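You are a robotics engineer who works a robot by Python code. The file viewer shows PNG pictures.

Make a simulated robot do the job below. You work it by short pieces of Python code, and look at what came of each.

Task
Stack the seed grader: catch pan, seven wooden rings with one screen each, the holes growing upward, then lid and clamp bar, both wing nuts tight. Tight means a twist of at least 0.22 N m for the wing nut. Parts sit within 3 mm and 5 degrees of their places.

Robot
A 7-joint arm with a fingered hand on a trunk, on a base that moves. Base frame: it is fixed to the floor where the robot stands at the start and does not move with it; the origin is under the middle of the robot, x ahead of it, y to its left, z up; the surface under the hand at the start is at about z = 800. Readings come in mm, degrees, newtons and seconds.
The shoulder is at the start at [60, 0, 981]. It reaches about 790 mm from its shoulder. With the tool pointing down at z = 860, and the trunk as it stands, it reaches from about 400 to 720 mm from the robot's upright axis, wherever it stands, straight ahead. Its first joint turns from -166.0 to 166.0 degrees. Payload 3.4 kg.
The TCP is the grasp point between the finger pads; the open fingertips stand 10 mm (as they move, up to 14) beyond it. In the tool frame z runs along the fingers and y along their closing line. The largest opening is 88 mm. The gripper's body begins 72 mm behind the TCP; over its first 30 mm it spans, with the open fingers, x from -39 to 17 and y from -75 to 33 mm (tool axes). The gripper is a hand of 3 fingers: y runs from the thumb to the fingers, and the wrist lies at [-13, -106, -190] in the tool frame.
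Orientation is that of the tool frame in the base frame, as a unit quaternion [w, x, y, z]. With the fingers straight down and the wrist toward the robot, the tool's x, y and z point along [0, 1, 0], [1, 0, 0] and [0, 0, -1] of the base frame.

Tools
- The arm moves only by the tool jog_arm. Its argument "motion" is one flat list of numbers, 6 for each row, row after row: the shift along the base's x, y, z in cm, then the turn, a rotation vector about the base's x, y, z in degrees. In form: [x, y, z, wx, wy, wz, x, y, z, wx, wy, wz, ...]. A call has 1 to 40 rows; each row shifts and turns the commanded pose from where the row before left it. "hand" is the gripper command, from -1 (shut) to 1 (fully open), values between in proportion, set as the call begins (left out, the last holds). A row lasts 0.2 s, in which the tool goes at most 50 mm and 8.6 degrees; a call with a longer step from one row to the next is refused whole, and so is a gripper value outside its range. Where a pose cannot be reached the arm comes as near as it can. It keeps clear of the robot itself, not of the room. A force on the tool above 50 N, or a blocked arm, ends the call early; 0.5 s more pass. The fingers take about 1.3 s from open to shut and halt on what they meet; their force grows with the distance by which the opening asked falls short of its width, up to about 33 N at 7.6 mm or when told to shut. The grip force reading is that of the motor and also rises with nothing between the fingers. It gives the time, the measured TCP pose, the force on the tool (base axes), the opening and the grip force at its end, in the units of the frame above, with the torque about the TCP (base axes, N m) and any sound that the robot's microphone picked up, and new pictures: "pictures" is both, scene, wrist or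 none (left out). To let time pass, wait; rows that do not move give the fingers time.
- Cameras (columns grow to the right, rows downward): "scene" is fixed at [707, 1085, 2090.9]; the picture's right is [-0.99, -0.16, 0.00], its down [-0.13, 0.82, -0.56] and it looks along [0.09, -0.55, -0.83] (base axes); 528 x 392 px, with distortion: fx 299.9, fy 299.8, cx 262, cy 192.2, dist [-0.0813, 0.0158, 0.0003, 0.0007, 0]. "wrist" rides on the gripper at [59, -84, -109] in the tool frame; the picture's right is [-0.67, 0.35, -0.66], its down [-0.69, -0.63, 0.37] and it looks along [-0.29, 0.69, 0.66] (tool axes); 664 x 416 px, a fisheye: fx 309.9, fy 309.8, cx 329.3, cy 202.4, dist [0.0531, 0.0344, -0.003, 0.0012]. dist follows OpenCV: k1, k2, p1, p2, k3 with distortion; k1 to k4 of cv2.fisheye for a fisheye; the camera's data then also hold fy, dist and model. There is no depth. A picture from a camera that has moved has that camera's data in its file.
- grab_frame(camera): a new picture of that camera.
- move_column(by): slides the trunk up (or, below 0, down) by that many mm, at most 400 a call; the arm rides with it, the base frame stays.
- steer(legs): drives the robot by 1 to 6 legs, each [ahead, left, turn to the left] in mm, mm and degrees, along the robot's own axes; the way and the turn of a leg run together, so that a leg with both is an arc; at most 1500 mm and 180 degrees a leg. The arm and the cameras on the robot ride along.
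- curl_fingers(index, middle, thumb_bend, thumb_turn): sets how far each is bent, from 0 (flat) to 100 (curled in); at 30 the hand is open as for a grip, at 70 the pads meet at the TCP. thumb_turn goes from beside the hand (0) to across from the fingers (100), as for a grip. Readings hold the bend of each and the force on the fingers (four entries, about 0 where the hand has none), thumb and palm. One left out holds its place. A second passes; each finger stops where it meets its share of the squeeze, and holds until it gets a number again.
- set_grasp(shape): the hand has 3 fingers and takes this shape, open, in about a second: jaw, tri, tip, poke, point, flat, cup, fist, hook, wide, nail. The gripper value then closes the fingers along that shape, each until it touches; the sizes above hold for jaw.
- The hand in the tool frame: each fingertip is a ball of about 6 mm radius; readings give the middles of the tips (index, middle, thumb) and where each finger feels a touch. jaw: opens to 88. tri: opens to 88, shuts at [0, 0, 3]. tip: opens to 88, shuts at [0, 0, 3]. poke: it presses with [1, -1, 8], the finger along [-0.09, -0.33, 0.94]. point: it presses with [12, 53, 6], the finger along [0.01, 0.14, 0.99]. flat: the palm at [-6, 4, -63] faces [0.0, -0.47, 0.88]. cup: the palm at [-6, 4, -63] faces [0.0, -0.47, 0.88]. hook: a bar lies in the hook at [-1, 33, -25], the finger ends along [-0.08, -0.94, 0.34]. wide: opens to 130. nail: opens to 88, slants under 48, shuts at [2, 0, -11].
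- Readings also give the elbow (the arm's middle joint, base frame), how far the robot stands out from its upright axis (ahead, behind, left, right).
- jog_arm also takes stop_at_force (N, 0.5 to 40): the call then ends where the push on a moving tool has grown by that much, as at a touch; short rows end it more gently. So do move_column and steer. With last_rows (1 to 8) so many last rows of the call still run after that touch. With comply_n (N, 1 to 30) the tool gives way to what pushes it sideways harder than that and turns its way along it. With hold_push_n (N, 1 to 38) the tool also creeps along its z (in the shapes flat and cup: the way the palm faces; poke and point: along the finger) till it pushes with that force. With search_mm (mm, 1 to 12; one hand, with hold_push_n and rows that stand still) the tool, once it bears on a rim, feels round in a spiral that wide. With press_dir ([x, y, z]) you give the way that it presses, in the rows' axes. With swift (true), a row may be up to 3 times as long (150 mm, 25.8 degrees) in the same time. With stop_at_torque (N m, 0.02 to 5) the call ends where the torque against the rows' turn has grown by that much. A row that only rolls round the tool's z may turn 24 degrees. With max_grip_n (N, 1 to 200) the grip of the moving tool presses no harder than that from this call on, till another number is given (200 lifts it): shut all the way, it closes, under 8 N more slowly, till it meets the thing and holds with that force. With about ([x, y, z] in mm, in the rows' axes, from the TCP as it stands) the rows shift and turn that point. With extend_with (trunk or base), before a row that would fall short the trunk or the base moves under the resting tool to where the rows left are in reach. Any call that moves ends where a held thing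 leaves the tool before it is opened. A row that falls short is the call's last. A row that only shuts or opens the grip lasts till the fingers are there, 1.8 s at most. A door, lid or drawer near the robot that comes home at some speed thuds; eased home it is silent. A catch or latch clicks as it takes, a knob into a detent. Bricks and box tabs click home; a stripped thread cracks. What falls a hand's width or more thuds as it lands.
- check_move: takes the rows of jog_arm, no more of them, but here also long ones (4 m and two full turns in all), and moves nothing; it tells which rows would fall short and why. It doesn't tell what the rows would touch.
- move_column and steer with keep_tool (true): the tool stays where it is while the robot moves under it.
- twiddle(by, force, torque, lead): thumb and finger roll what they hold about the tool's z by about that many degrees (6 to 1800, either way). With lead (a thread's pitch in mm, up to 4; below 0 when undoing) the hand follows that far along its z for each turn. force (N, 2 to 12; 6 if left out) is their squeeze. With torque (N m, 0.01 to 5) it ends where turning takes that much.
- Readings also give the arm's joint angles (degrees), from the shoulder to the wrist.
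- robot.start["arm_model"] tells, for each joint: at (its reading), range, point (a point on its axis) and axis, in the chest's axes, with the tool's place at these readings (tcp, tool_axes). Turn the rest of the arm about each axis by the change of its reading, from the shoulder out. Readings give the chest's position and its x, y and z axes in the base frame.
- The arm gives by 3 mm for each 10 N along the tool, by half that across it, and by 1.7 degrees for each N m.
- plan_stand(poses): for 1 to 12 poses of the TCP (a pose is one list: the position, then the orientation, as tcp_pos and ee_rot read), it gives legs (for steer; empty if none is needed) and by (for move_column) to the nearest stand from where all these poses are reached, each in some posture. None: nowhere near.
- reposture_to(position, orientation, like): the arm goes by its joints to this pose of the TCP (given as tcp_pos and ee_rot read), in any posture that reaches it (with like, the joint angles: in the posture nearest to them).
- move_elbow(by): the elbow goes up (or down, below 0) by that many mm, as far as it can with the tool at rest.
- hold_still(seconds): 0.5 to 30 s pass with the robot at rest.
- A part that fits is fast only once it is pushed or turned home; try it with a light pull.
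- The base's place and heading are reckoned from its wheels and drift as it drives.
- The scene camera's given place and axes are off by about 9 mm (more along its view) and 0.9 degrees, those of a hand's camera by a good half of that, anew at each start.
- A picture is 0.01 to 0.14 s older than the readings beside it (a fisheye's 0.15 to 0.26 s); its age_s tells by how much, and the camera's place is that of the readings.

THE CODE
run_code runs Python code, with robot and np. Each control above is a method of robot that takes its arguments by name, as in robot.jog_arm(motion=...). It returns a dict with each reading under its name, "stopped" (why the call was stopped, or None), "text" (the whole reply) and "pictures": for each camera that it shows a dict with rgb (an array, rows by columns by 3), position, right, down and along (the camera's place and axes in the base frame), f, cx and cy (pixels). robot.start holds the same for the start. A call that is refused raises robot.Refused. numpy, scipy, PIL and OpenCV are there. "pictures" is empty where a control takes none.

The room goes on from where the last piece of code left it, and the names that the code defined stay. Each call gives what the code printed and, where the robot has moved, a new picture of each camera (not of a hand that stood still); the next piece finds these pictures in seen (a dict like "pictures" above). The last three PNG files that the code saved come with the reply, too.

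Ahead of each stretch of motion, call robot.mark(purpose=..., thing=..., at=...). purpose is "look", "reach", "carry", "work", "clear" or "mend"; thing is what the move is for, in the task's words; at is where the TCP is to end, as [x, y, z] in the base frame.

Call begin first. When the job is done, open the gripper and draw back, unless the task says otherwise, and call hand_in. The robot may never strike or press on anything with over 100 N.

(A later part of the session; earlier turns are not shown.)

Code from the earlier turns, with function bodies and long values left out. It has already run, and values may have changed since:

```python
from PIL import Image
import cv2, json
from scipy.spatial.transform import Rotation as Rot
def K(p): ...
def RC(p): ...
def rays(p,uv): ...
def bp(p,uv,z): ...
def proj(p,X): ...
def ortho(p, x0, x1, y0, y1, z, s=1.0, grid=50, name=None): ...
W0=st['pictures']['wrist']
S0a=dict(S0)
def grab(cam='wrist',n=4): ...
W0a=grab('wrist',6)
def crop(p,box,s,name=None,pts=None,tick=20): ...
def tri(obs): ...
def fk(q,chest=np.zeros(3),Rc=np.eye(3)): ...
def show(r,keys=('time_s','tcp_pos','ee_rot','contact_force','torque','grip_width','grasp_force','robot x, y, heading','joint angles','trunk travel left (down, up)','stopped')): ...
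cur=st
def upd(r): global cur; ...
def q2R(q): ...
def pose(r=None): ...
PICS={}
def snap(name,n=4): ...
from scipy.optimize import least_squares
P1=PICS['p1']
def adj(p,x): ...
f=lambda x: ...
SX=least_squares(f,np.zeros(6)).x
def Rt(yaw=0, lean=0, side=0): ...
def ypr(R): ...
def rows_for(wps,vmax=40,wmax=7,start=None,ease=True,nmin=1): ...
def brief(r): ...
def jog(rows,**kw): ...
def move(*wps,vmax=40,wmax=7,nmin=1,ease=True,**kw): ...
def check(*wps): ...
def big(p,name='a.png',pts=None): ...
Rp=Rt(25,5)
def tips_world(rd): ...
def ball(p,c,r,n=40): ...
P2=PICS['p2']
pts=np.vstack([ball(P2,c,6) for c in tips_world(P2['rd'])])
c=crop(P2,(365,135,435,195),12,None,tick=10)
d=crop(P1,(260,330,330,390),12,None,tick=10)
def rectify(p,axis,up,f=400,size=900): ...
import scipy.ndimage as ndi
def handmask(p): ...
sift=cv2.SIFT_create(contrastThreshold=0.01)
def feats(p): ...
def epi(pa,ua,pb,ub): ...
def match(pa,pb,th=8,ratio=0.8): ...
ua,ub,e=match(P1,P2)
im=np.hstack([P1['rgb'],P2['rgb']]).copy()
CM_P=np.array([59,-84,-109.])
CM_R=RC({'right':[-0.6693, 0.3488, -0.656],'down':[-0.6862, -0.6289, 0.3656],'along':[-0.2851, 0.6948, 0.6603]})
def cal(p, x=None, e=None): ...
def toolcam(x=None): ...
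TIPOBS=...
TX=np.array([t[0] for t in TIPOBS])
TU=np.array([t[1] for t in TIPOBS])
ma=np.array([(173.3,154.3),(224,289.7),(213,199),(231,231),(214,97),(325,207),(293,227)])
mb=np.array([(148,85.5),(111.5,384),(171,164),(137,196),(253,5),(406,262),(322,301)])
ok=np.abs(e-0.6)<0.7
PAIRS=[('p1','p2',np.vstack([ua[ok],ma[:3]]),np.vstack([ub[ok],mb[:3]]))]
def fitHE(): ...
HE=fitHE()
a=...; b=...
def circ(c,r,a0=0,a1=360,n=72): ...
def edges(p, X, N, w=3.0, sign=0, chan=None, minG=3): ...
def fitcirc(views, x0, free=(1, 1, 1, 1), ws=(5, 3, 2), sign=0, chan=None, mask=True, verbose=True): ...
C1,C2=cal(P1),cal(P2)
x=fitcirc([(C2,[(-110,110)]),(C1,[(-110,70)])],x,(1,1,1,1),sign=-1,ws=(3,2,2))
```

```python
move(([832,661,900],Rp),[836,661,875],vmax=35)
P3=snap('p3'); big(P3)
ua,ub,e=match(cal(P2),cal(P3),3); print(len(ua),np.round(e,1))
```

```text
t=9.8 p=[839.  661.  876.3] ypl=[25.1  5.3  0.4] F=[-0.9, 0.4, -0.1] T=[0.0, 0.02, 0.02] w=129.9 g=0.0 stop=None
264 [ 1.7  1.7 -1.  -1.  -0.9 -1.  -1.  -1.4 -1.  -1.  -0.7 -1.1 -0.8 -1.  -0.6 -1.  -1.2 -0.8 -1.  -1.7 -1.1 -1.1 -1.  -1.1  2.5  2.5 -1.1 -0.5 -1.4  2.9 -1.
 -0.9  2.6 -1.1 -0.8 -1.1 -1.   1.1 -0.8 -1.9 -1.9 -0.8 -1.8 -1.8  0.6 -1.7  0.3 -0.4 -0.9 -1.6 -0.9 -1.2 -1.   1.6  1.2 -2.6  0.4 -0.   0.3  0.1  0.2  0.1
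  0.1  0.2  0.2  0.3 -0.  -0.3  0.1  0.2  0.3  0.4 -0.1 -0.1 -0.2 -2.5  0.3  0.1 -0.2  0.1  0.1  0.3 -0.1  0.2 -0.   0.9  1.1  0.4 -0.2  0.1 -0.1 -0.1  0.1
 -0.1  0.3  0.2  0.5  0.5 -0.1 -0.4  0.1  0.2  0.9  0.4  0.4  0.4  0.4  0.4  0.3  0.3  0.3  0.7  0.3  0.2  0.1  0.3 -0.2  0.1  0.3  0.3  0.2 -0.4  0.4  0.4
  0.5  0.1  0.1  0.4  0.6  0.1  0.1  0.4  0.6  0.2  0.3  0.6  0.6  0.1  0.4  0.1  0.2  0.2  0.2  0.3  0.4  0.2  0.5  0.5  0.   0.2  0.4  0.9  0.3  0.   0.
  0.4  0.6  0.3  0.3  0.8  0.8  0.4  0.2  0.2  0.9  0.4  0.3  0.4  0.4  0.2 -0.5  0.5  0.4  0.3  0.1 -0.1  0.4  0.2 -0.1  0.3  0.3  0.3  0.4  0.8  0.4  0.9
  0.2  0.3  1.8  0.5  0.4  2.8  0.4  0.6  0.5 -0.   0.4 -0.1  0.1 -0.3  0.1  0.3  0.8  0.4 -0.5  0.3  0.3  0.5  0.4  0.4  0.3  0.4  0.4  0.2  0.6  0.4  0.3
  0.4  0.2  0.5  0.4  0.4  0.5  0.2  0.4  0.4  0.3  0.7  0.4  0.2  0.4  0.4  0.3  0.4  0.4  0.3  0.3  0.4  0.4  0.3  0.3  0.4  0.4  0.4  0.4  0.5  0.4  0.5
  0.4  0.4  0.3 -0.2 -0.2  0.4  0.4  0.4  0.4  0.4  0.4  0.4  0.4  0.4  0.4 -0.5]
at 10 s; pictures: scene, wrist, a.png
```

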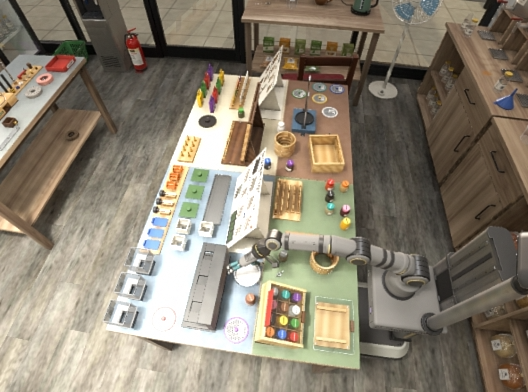

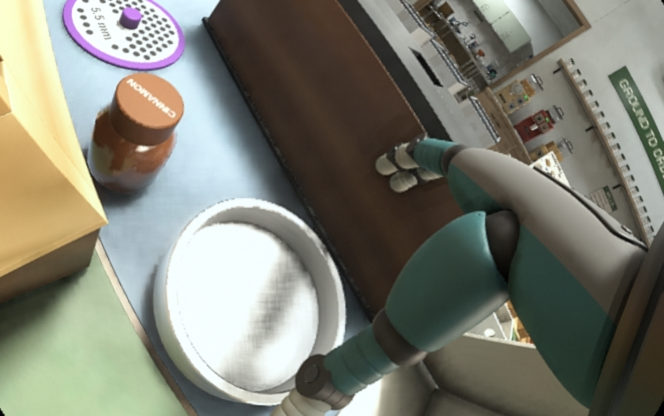

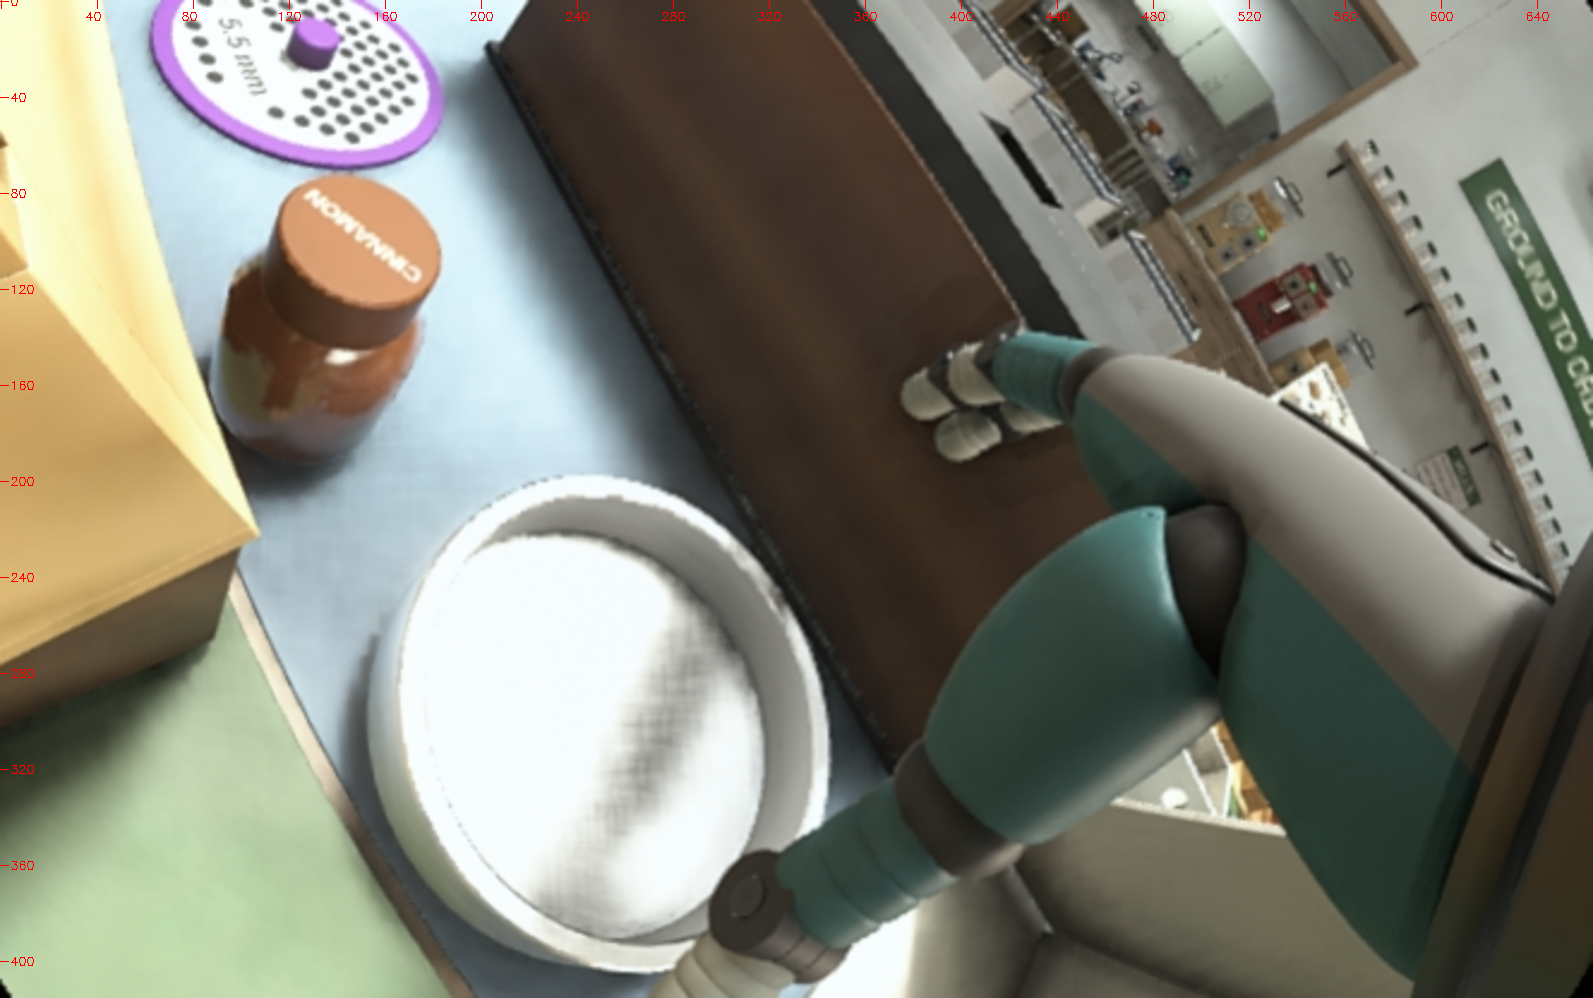

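```python
ua,ub,e=match(cal(P2),cal(P3),2); PAIRS.append(('p2','p3',ua,ub))
ua,ub,e=match(cal(P1),cal(P3),2); PAIRS.append(('p1','p3',ua,ub)); print(len(ua))
HE=fitHE()
C1,C2,C3=cal(P1),cal(P2),cal(P3)
x=fitcirc([(C3,[(-60,120)])],[842,661,818,60],(1,1,0,1),sign=-1,ws=(8,5,3,2))
x=fitcirc([(C2,[(-110,110)]),(C3,[(-60,110)])],x,(1,1,1,1),sign=-1,ws=(5,3,2))
x=fitcirc([(C1,[(-110,70)]),(C2,[(-110,250)]),(C3,[(-60,250)])],x,(1,1,1,1),sign=-1,ws=(3,2,2))
xi=fitcirc([(C2,[(-90,70)]),(C3,[(-60,70)])],x-[0,0,0,6],(1,1,1,1),sign=1,ws=(3,2,2))
print('purple'); print(bp(C2,(145,93),788),bp(C3,(125,17),788))
xs=fitcirc([(C2,[(0,360)])],[*bp(C2,(145,93),788),46],(1,1,0,1),sign=1,chan=(-.5,1,-.5),ws=(5,3,2),)
xs=fitcirc([(C2,[(0,360)])],xs+[0,0,0,5],(1,1,0,1),sign=1,chan=(-.5,1,-.5),ws=(3,2),)
xs=fitcirc([(C1,[(-120,120)]),(C2,[(0,360)]),(C3,[(0,360)])],xs,(1,1,1,1),sign=1,chan=(-.5,1,-.5),ws=(4,3,2),)
print('knob top',tri([(C1,(173.3,154.3)),(C2,(148.5,84.5)),(C3,(131.5,15))]))
print('housing foot',tri([(C1,(190.5,129)),(C2,(200,77)),(C3,(202.5,20))]))
print('box corner',tri([(C1,(231,231)),(C2,(157,238)),(C3,(107.5,222))]))
crop(C3,(140,180,360,416),5,'a.png',np.vstack([proj(C3,circ(x[:3],x[3])),proj(C3,circ([x[0],x[1],x[2]-25],x[3]))]));
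```

```text
42
HE [0.43, -0.25, -0.36, 3.91, 3.49, 6.18] sd [0.15, 0.18, 0.28, 0.77, 0.63, 0.95]
tips [[1.8, 0.7], [0.1, -0.8], [0.2, 0.1], [-1.3, 0.5], [-0.9, -0.8]]
circle [840.1 659.7 818.   62.4] n 48 mad 0.14
circle [834.9 661.1 826.2  58.4] n 117 mad 0.2
circle [836.  661.  825.   58.6] n 222 mad 0.31
circle [834.9 661.  825.3  53.2] n 85 mad 0.24
purple
[840.5 897.6 788. ] [841.8 920.2 788. ]
circle [843.1 902.2 788.   52.7] n 120 mad 0.12
circle [843.1 902.2 788.   52.7] n 120 mad 0.13
circle [840.7 898.9 792.   51.9] n 231 mad 0.16
knob top (array([836.5, 896.7, 806.7]), [[0.7, -0.2], [-1.5, -1.4], [0.4, 1.9]])
housing foot (array([922.9, 921.2, 794.3]), [[0.7, 0.0], [-1.4, -2.0], [0.4, 2.1]])
box corner (array([756.1, 710.2, 880.5]), [[-0.8, 2.5], [3.0, -2.8], [4.0, -6.3]])
at 10 s; pictures: a.png
```

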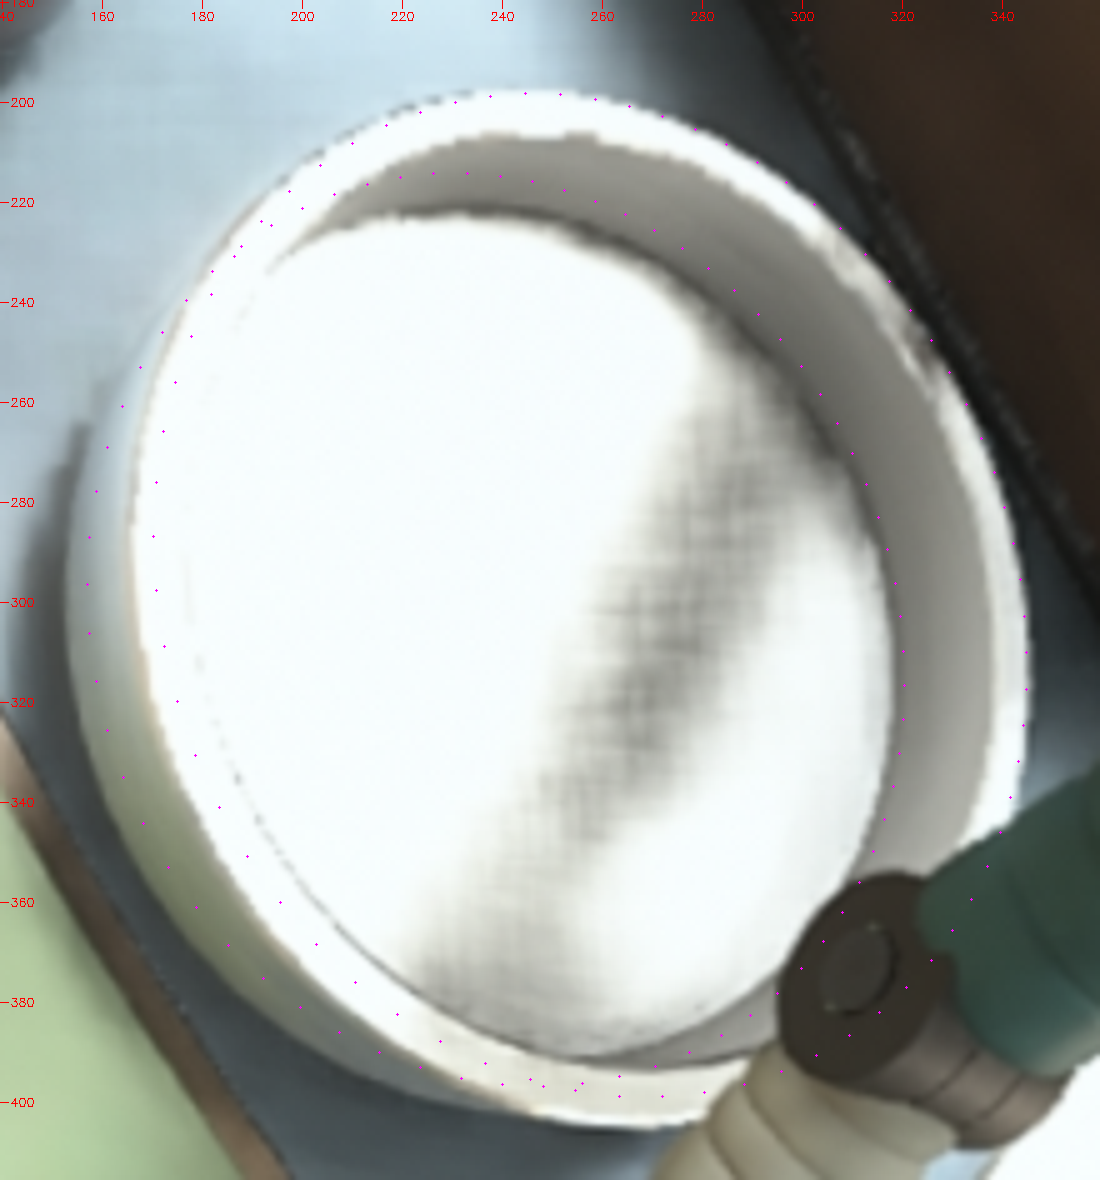

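```python
for nm in ('p1','p2','p3'):
    p=PICS[nm]; t,R=pose(p['rd']); print(nm,np.round(R.T@(p['position']-t),2).tolist(),np.round(Rot.from_matrix(R.T@RC(p)@CM_R.T).as_rotvec(degrees=True),2).tolist())
MAN=[{'p1':(173.3,154.3),'p2':(148.5,84.5),'p3':(131.5,15)},{'p1':(190.5,129),'p2':(200,77),'p3':(202.5,20)},{'p1':(213,199),'p2':(171,164),'p3':(149,100)},{'p1':(224,289.7),'p2':(111.5,384)}]
def ba(names,pairs,man=[],freeHE=False,sig=(.1,.6)):
    def cams(x): return {n:cal(PICS[n],HE+(x[:6] if freeHE else 0),x[6+6*i:12+6*i]) for i,n in enumerate(names)}
    def f(x):
        C=cams(x); r=[(x[6:].reshape(-1,6)/([sig[0]]*3+[sig[1]]*3)).ravel()]
        if freeHE: r+=[(proj(toolcam(HE+x[:6]),TX)-TU).ravel()/1.2,(HE+x[:6])[:3]/0.5,(HE+x[:6])[3:6]/4]
        else: r.append(x[:6])
        for a,b,u,v in pairs:
            e=epi(C[a],u,C[b],v)/0.4; r.append(np.sign(e)*np.sqrt(np.log1p(e**2)))
        for m in man:
            ob=[(C[n],uv) for n,uv in m.items()]; X,_=tri(ob); r+= [(proj(p,X)-uv)/0.7 for p,uv in ob]
        return np.concatenate(r)
    s=least_squares(f,np.zeros(6+6*len(names)))
    print(np.round(s.x.reshape(-1,6),2).tolist()); return cams(s.x),s.x
C,xx=ba(['p1','p2','p3'],PAIRS,MAN,True)
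print((HE+xx[:6]).round(2).tolist())
C1,C2,C3=C['p1'],C['p2'],C['p3']
for m in MAN: print(tri([(C[n],uv) for n,uv in m.items()]))
for z in (815,820,825):
    c=np.array([836+(825-z)*.65,661,z,59.5+(825-z)*.3])
    for p,arc in ((C1,(-110,70)),(C2,(-180,180)),(C3,(-60,250))): fitcirc([(p,[arc])],c,(1,1,0,1),sign=-1,ws=(6,4,2))
xs=fitcirc([(C1,[(-120,120)]),(C2,[(0,360)]),(C3,[(0,360)])],xs,(1,1,1,1),sign=1,chan=(-.5,1,-.5),ws=(4,3,2),)
```

```text
p1 [57.63, -85.01, -109.0] [-0.03, 0.03, 0.06]
p2 [57.34, -83.73, -107.74] [0.0, 0.06, 0.12]
p3 [58.91, -85.31, -108.17] [0.11, -0.01, -0.03]
[[0.07, -0.22, 0.25, 0.83, 0.48, 0.04], [-0.07, -0.07, -0.18, 0.16, -0.45, 0.06], [0.08, 0.08, 0.05, -0.87, 0.56, 0.2], [-0.07, -0.02, 0.1, 0.7, -0.11, -0.26]]
[0.5, -0.47, -0.1, 4.74, 3.97, 6.22]
(array([834.4, 891.2, 810.7]), [[0.3, -0.2], [-0.3, -0.2], [-0.4, 0.4]])
(array([919.2, 914.8, 798.7]), [[0.1, 0.2], [-0.4, -1.0], [0.5, 0.9]])
(array([798.2, 769.4, 856. ]), [[0.0, 0.0], [-0.3, -0.2], [0.5, 0.2]])
(array([695. , 638.6, 811.7]), [[0.0, 0.0], [-0.0, -0.1]])
circle [841.8 657.5 815.   59.7] n 60 mad 0.15
circle [841.4 660.8 815.   60.9] n 120 mad 0.18
circle [842.7 658.9 815.   63.8] n 82 mad 0.16
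circle [838.6 658.6 820.   59.1] n 60 mad 0.15
circle [838.1 660.9 820.   59.7] n 120 mad 0.18
circle [839.2 659.5 820.   61.7] n 82 mad 0.16
circle [835.3 659.7 825.   58.6] n 60 mad 0.16
circle [834.9 661.1 825.   58.5] n 120 mad 0.18
circle [835.6 660.2 825.   59.7] n 82 mad 0.16
circle [834.4 890.8 802.1  50.1] n 281 mad 0.18
at 10 s; pictures: none, as the robot has not moved
```

```python
HE=HE+xx[:6]
S=adj(grab('scene',6),SX)
p,R=pose()
pts=proj(S,np.array([p,p+R@[63,-80,-103],p+R@[-13,-106,-190],[807,562,1070],[734,714,935]]))
print(pts)
im=crop(S,(220,215,320,305),13,None,tick=10)
for q in pts: cv2.circle(im,(int((q[0]-220+.5)*13),int((q[1]-215+.5)*13)),5,(255,0,255),1)
Image.fromarray(im).save('a.png')
crop(S0a,(340,60,440,150),12,'b.png',tick=10)
check(([832,661,808],Rt(29,2)))
```

```text
[[245.6 268.4]
 [270.7 268.4]
 [274.1 239.8]
 [256.5 227.5]
 [268.7 279.9]]
every row is in reach
fingertips at the last pose, as now bent (base frame): [[889.0, 699.0, 819.0], [896.0, 687.0, 819.0], [768.0, 626.0, 816.0]]
at 10 s; pictures: scene, wrist, a.png, b.png
```

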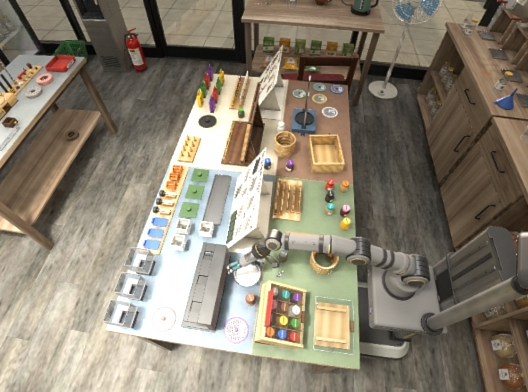

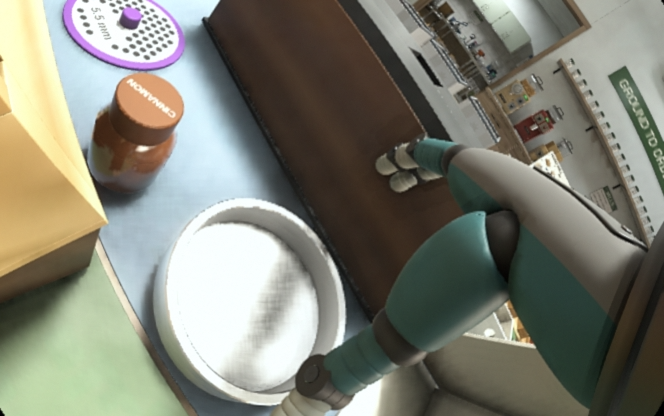

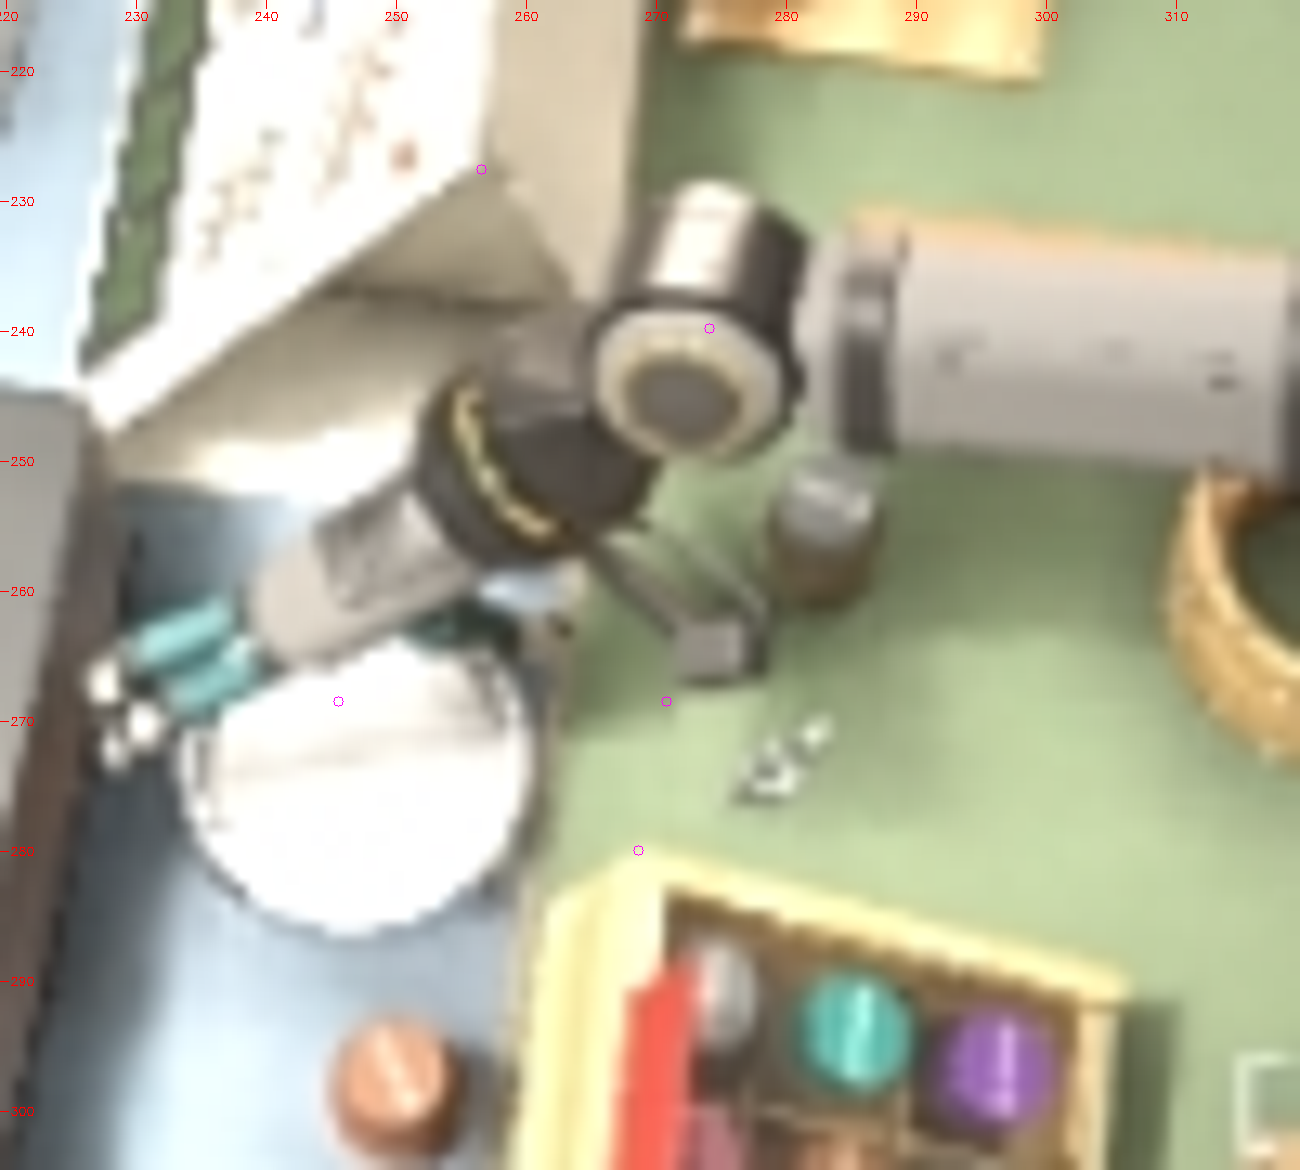

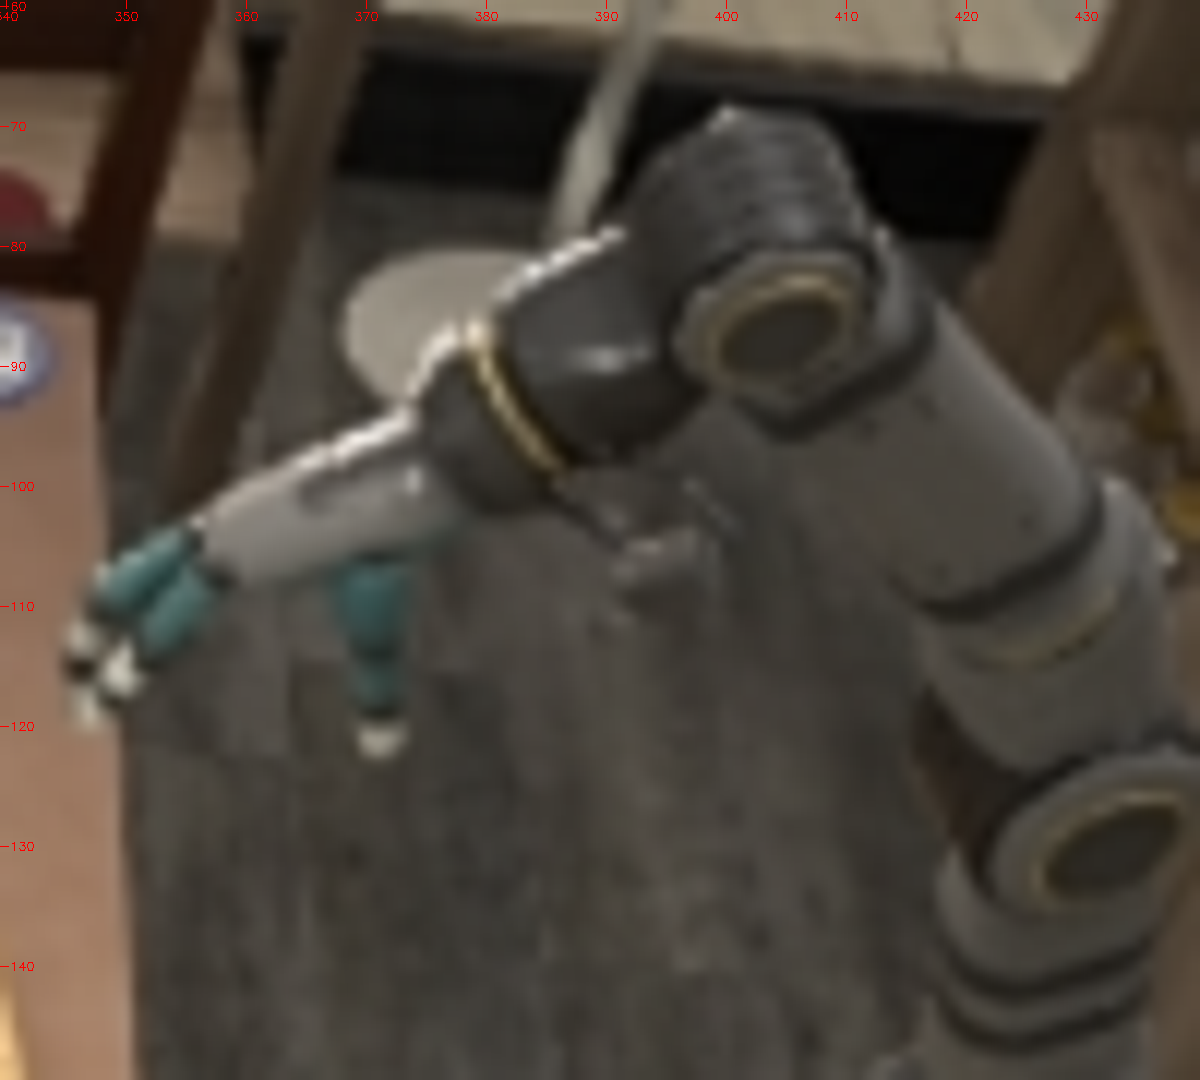

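```python
Rg=Rt(27,1)
tp=np.array([832.3,661,807])+Rg@[1,0,0]
move((tp+[0,0,40],Rg),tp,vmax=18)
P4=snap('p4'); C4=cal(P4)
x=fitcirc([(C4,[(0,230)])],[832.3,661,829,58],(1,1,1,0),sign=-1,ws=(8,5,3,2))
big(C4,pts=np.vstack([proj(C4,circ(x[:3],58)),proj(C4,circ([x[0],x[1],x[2]-26],58))]))
print(cur['finger forces'],cur['fingertips'])
```

```text
t=11.5 p=[828.1 662.2 811.6] ypl=[26.7  0.3 -0.3] F=[-0.7, -1.0, 14.0] T=[-0.33, 0.61, 0.05] w=129.9 g=0.0 stop=None
circle [830.8 660.7 831.6  58. ] n 40 mad 0.38
[0.3, 0.0, 0.1, 0.1, 13.7, 0.1] [[5.5, 70.2, -12.1], [-8.9, 71.2, -12.1], [-0.2, -71.0, -12.4]]
at 11 s; pictures: scene, wrist, a.png
```

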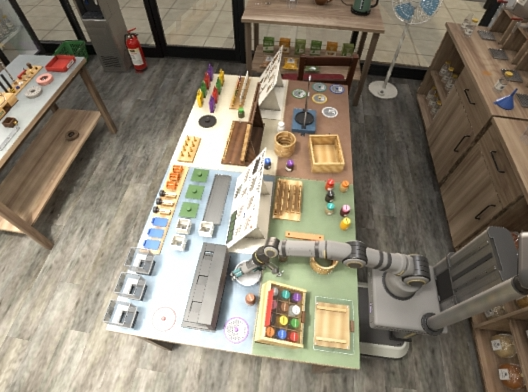

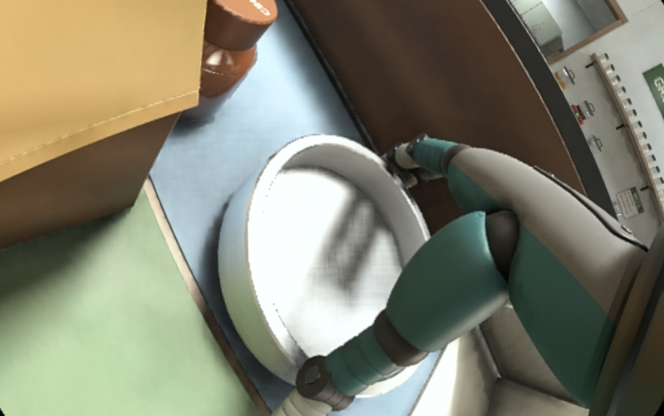

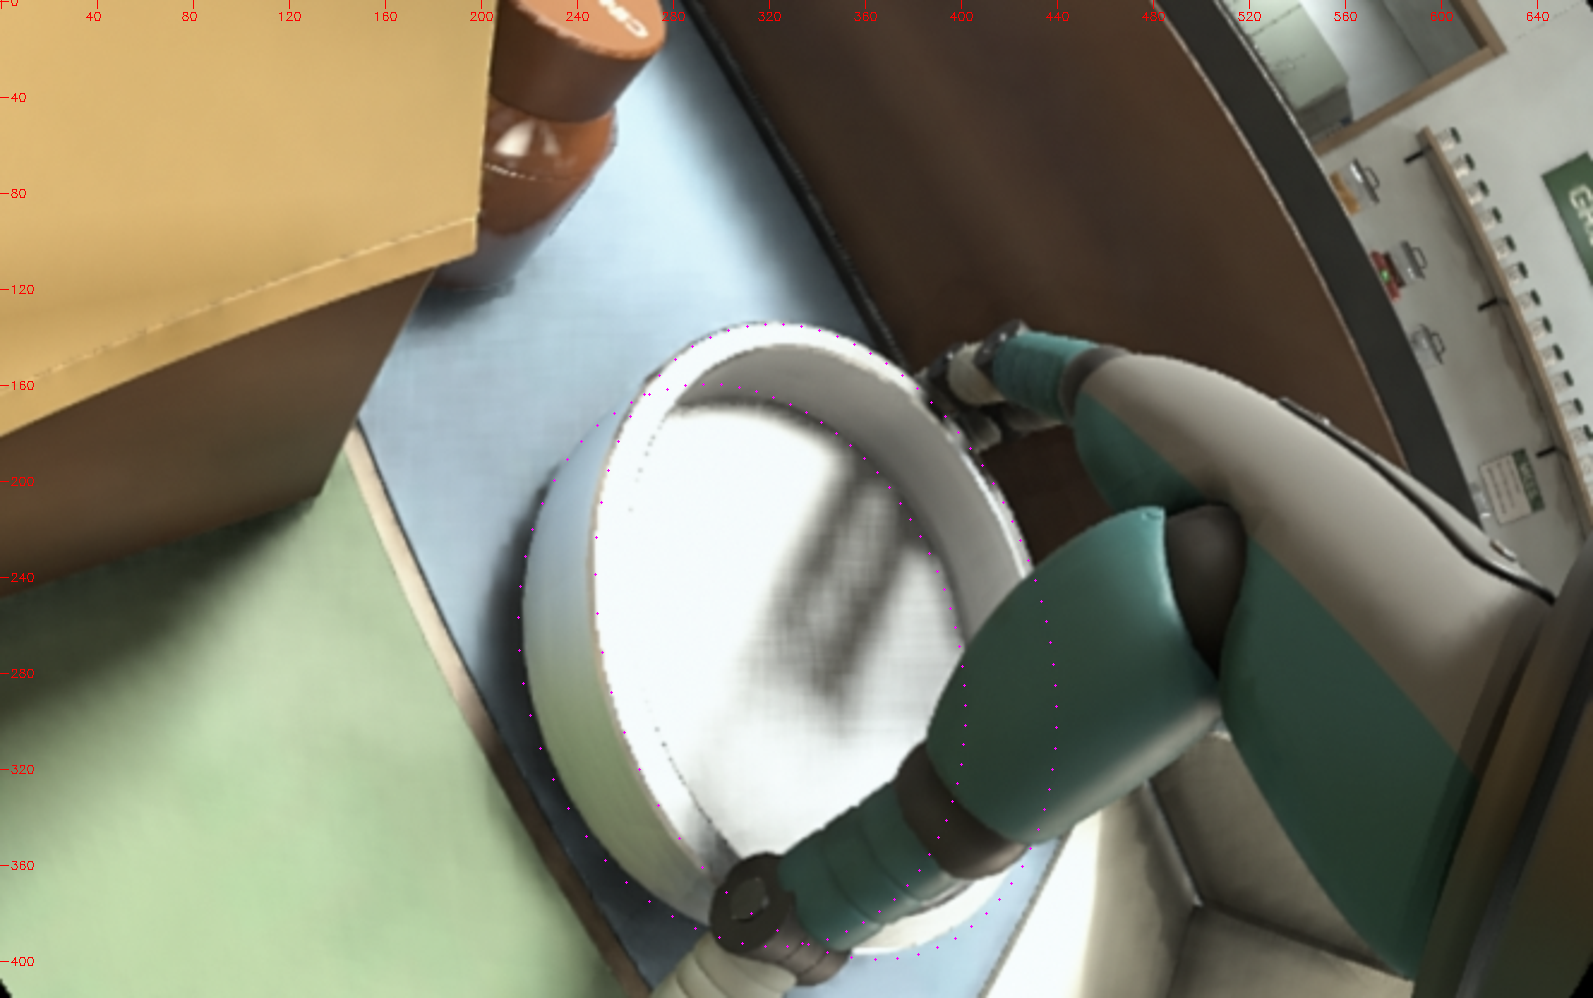

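```python
TC=toolcam()
def bpx(uv,x):
    d=rays(TC,[uv])[0]; o=TC['position']; return o+d*(x-o[0])/d[0]
print('jaw: thumb tip',bpx((288.7,366),0),'DIP face',bpx((306,343),8),'DIP mid',bpx((318,352),0),'MCP',bpx((385,322),0))
print('wide: DIP face',bpx((311.5,373),8),'DIP mid',bpx((324,383),0),'MCP',bpx((398,337),0), 'tip px',proj(TC,[-0.2,-71,-12.4]))
print('jaw idx DIP',bpx((368,190),5),'PIP',bpx((392,185),5),'MCP',bpx((455,165),5))
print('wide idx DIP',bpx((396,158),5),'PIP',bpx((416,152),5),'MCP',bpx((455,158),5))
print(cur['text'])
crop(C4,(230,290,430,416),7,'a.png');
```

```text
jaw: thumb tip [  0.  -50.2   0.9] DIP face [  8.  -45.  -15.8] DIP mid [ -0. -44. -13.] MCP [  0.  -34.1 -40.1]
wide: DIP face [  8.  -55.8 -25.5] DIP mid [ -0.  -55.5 -22.8] MCP [  0.  -40.1 -46.9] tip px [285.7 423.5]
jaw idx DIP [ 5.  49.4 -6.1] PIP [  5.   41.5 -25.3] MCP [  5.   31.7 -61.8]
wide idx DIP [  5.   71.2 -20.5] PIP [  5.   64.6 -36. ] MCP [  5.   37.4 -61.5]
time_s: 11.5
tcp_pos: [828.1, 662.2, 811.6]
ee_rot: [0.004, 0.525, 0.851, 0.001]
contact_force: [-0.7, -1.0, 14.0]
torque: [-0.33, 0.61, 0.05]
grip_width: 129.9
grasp_force: 0.0
shape: wide
bend: [13.0, 15.0, 0.0, 100.0]
finger forces: [0.3, 0.0, 0.1, 0.1, 13.7, 0.1]
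fingertips: [[5.5, 70.2, -12.1], [-8.9, 71.2, -12.1], [-0.2, -71.0, -12.4]]
touch: [[5.4, 60.5, -23.7], -, [-1.2, -53.4, -17.3]]
joint angles: [1.2, 68.3, 0.5, 36.1, 22.4, 43.6, -39.0]
elbow: [428.3, 603.4, 1045.0]
joints allow a turn about the tool's z of: [60.0, 0.0]
trunk travel left (down, up): [-454.0, 136.0]
robot x, y, heading: [115.7, 602.8, 0.8]
stands out: [794.0, 259.0, 277.0, 277.0]
chest position: [113.8, 605.2, 980.2]
chest axes: [[0.9999, 0.0133, 0.0011], [-0.0133, 0.9999, -0.0004], [-0.0011, 0.0003, 1.0]]
at 11 s; pictures: a.png
```

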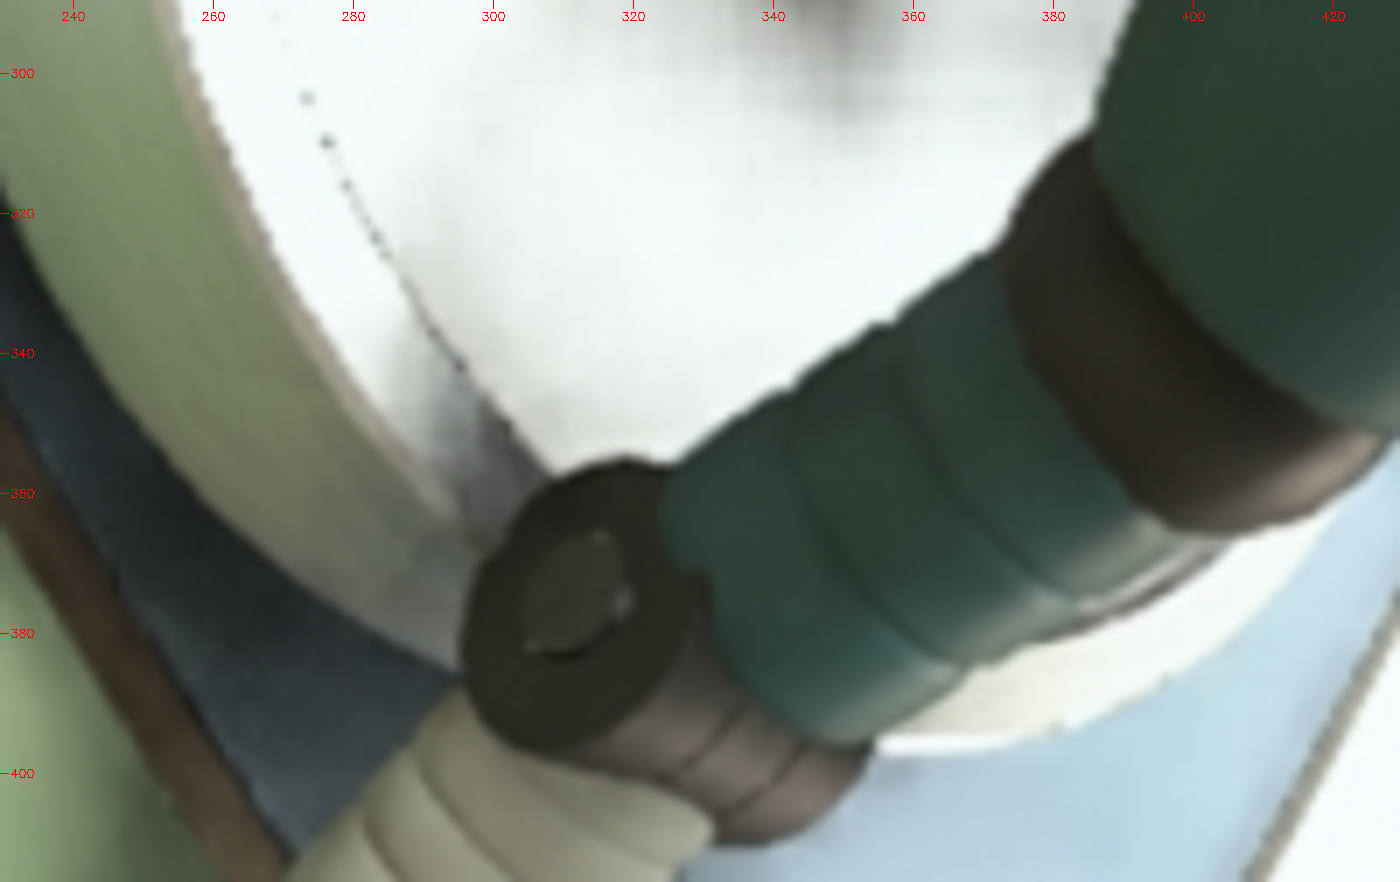

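```python
robot.mark(purpose='mend',thing='catch pan',at=[832,661,816])
def hw(w): return float(np.clip(w/65-1,-1,1))
c=np.array([831.5,661.,0]); tp=c+Rg@[1,0,0]
move((tp+[-3,0,843],Rg),vmax=25)
jog([[0]*6],hand=hw(64)); print(cur['fingertips'])
P5=snap('p5'); C5=cal(P5)
x=fitcirc([(C5,[(-20,230)])],[832,661,829,58],(1,1,1,0),sign=-1,ws=(8,5,3,2))
big(C5,pts=np.vstack([proj(C5,circ(x[:3],58)),proj(C5,circ([x[0],x[1],x[2]-26],58))]))
```

```text
t=12.7 p=[828.7 660.2 835.8] ypl=[27.2  1.5 -0. ] F=[-0.8, 0.5, 0.0] T=[0.03, 0.0, 0.02] w=130.0 g=0.0 stop=None
t=14.8 p=[826.8 662.6 838.1] ypl=[27.1  1.2  0. ] F=[-1.5, -0.4, 6.0] T=[-0.15, 0.27, -0.02] w=66.8 g=5.4 stop=None
[[4.7, 34.4, 4.2], [-9.4, 35.7, 3.4], [-1.1, -43.7, 2.7]]
circle [837.1 664.3 828.8  58. ] n 49 mad 0.24
at 15 s; pictures: scene, wrist, a.png
```

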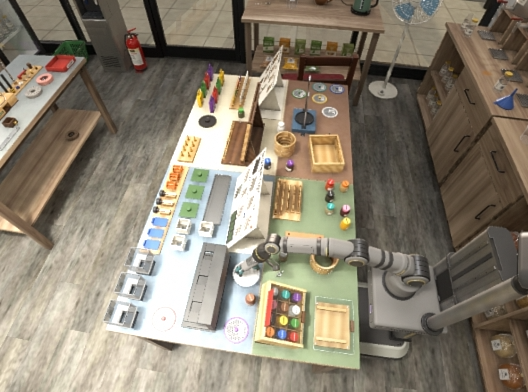

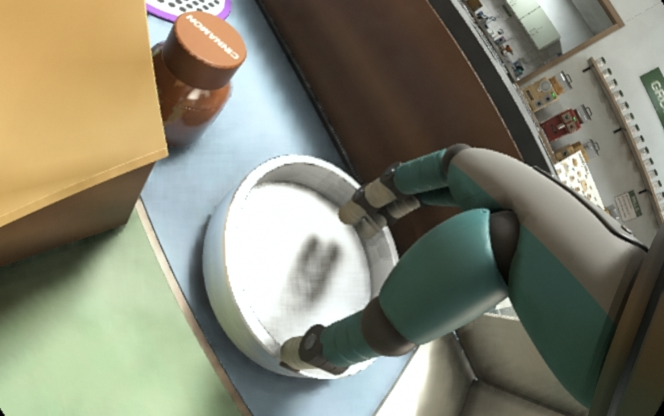

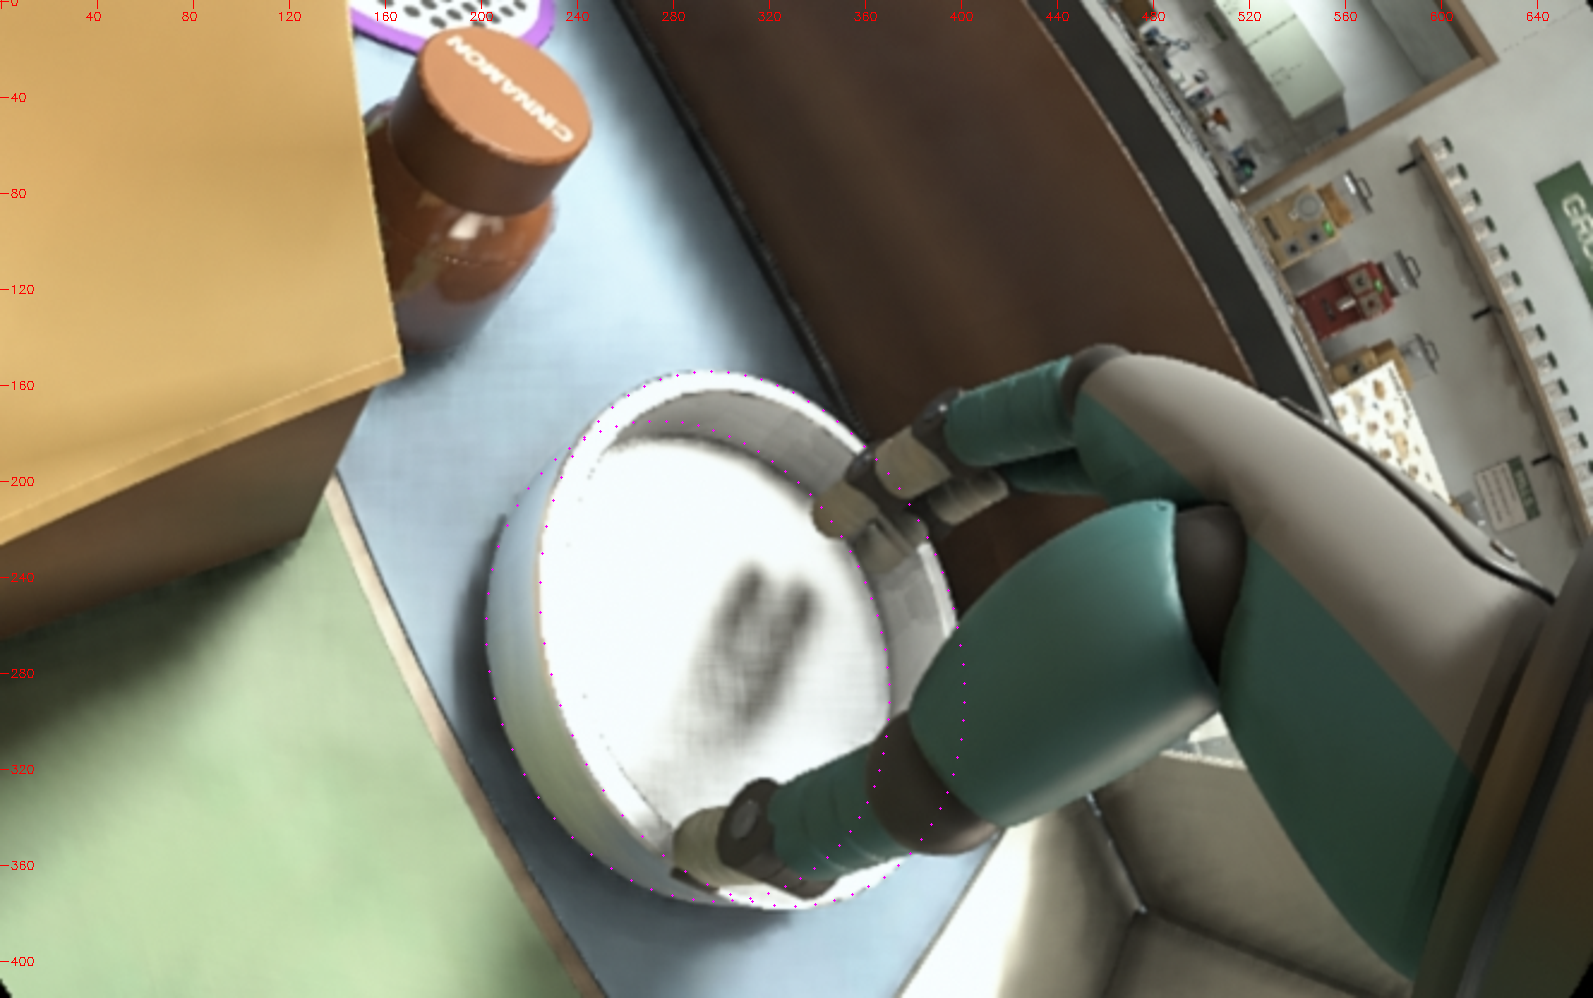

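```python
CMD=[np.array([830.4,662.5,835.0]),Rt(27.2,1.5)]
OFF=np.array([-0.8,-1.3,1.8])
def cmdpose(): return CMD[0]+OFF,CMD[1]
def resync():
    global OFF
    p,R=pose(); CMD[0]=p.copy(); CMD[1]=R; OFF=np.zeros(3)
def jog(rows,**kw):
    global OFF
    rows=np.round(np.array(rows,float).reshape(-1,6),4)
    r=upd(robot.jog_arm(motion=[float(x) for x in rows.ravel()],**kw))
    for w in rows:
        CMD[0]=CMD[0]+w[:3]*10; CMD[1]=Rot.from_rotvec(np.radians(w[3:])).as_matrix()@CMD[1]
    p,R=pose(r); d=p-CMD[0]
    brief(r); print('   meas-cmd',d,'rot',Rot.from_matrix(R@CMD[1].T).as_rotvec(degrees=True),'ff',r['finger forces'],'touch',r.get('touch'))
    if r['stopped']: print(r['text']); resync()
    elif np.linalg.norm(r['contact_force'])<2.5 and np.linalg.norm(d-OFF)<6: OFF=0.6*OFF+0.4*d
    return r
def move(*wps,vmax=40,wmax=7,nmin=1,ease=True,pre=0,post=0,**kw):
    rows=rows_for(list(wps),vmax,wmax,start=cmdpose(),nmin=nmin,ease=ease)
    return jog(np.vstack([np.zeros((pre,6)),rows,np.zeros((post,6))]),**kw)
def check(*wps):
    rows=rows_for(list(wps),start=cmdpose()); r=robot.check_move(motion=[float(x) for x in rows.ravel()]); print(r['text']); return r
Rg=Rt(27,1)
c=np.array([837.1,664.3,0]); tp=c+Rg@[1.3,0,0]
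move(([830,662,844],Rg),tp+[0,0,843],tp+[0,0,817],vmax=12)
print(cur['fingertips'])
P6=snap('p6'); C6=cal(P6)
x=fitcirc([(C6,[(-20,230)])],[837,664,829,58],(1,1,1,0),sign=-1,ws=(8,5,3,2))
p,R=pose(); print('pan in tool',R.T@(x[:3]-p))
big(C6,pts=np.vstack([proj(C6,circ(x[:3],58)),proj(C6,circ([x[0],x[1],x[2]-26],58))]))
```

```text
t=16.2 p=[836.6 665.  818.3] ypl=[27.1  1.2  0. ] F=[0.7, -0.5, 4.0] T=[-0.1, 0.11, 0.01] w=64.3 g=0.0 stop=None
   meas-cmd [-0.7 -1.8  3.1] rot [ 0.1 -0.1  0.1] ff [0.0, 0.7, 0.1, 0.0, 3.5, 0.0] touch [None, [-9.9, 53.9, -10.2], [3.3, -43.5, 8.6]]
[[4.6, 37.5, 4.3], [-9.3, 37.5, 3.3], [0.2, -38.8, 2.2]]
circle [842.  666.8 827.2  58. ] n 40 mad 0.21
pan in tool [-0.9  5.8 -8.8]
at 16 s; pictures: scene, wrist, a.png
```

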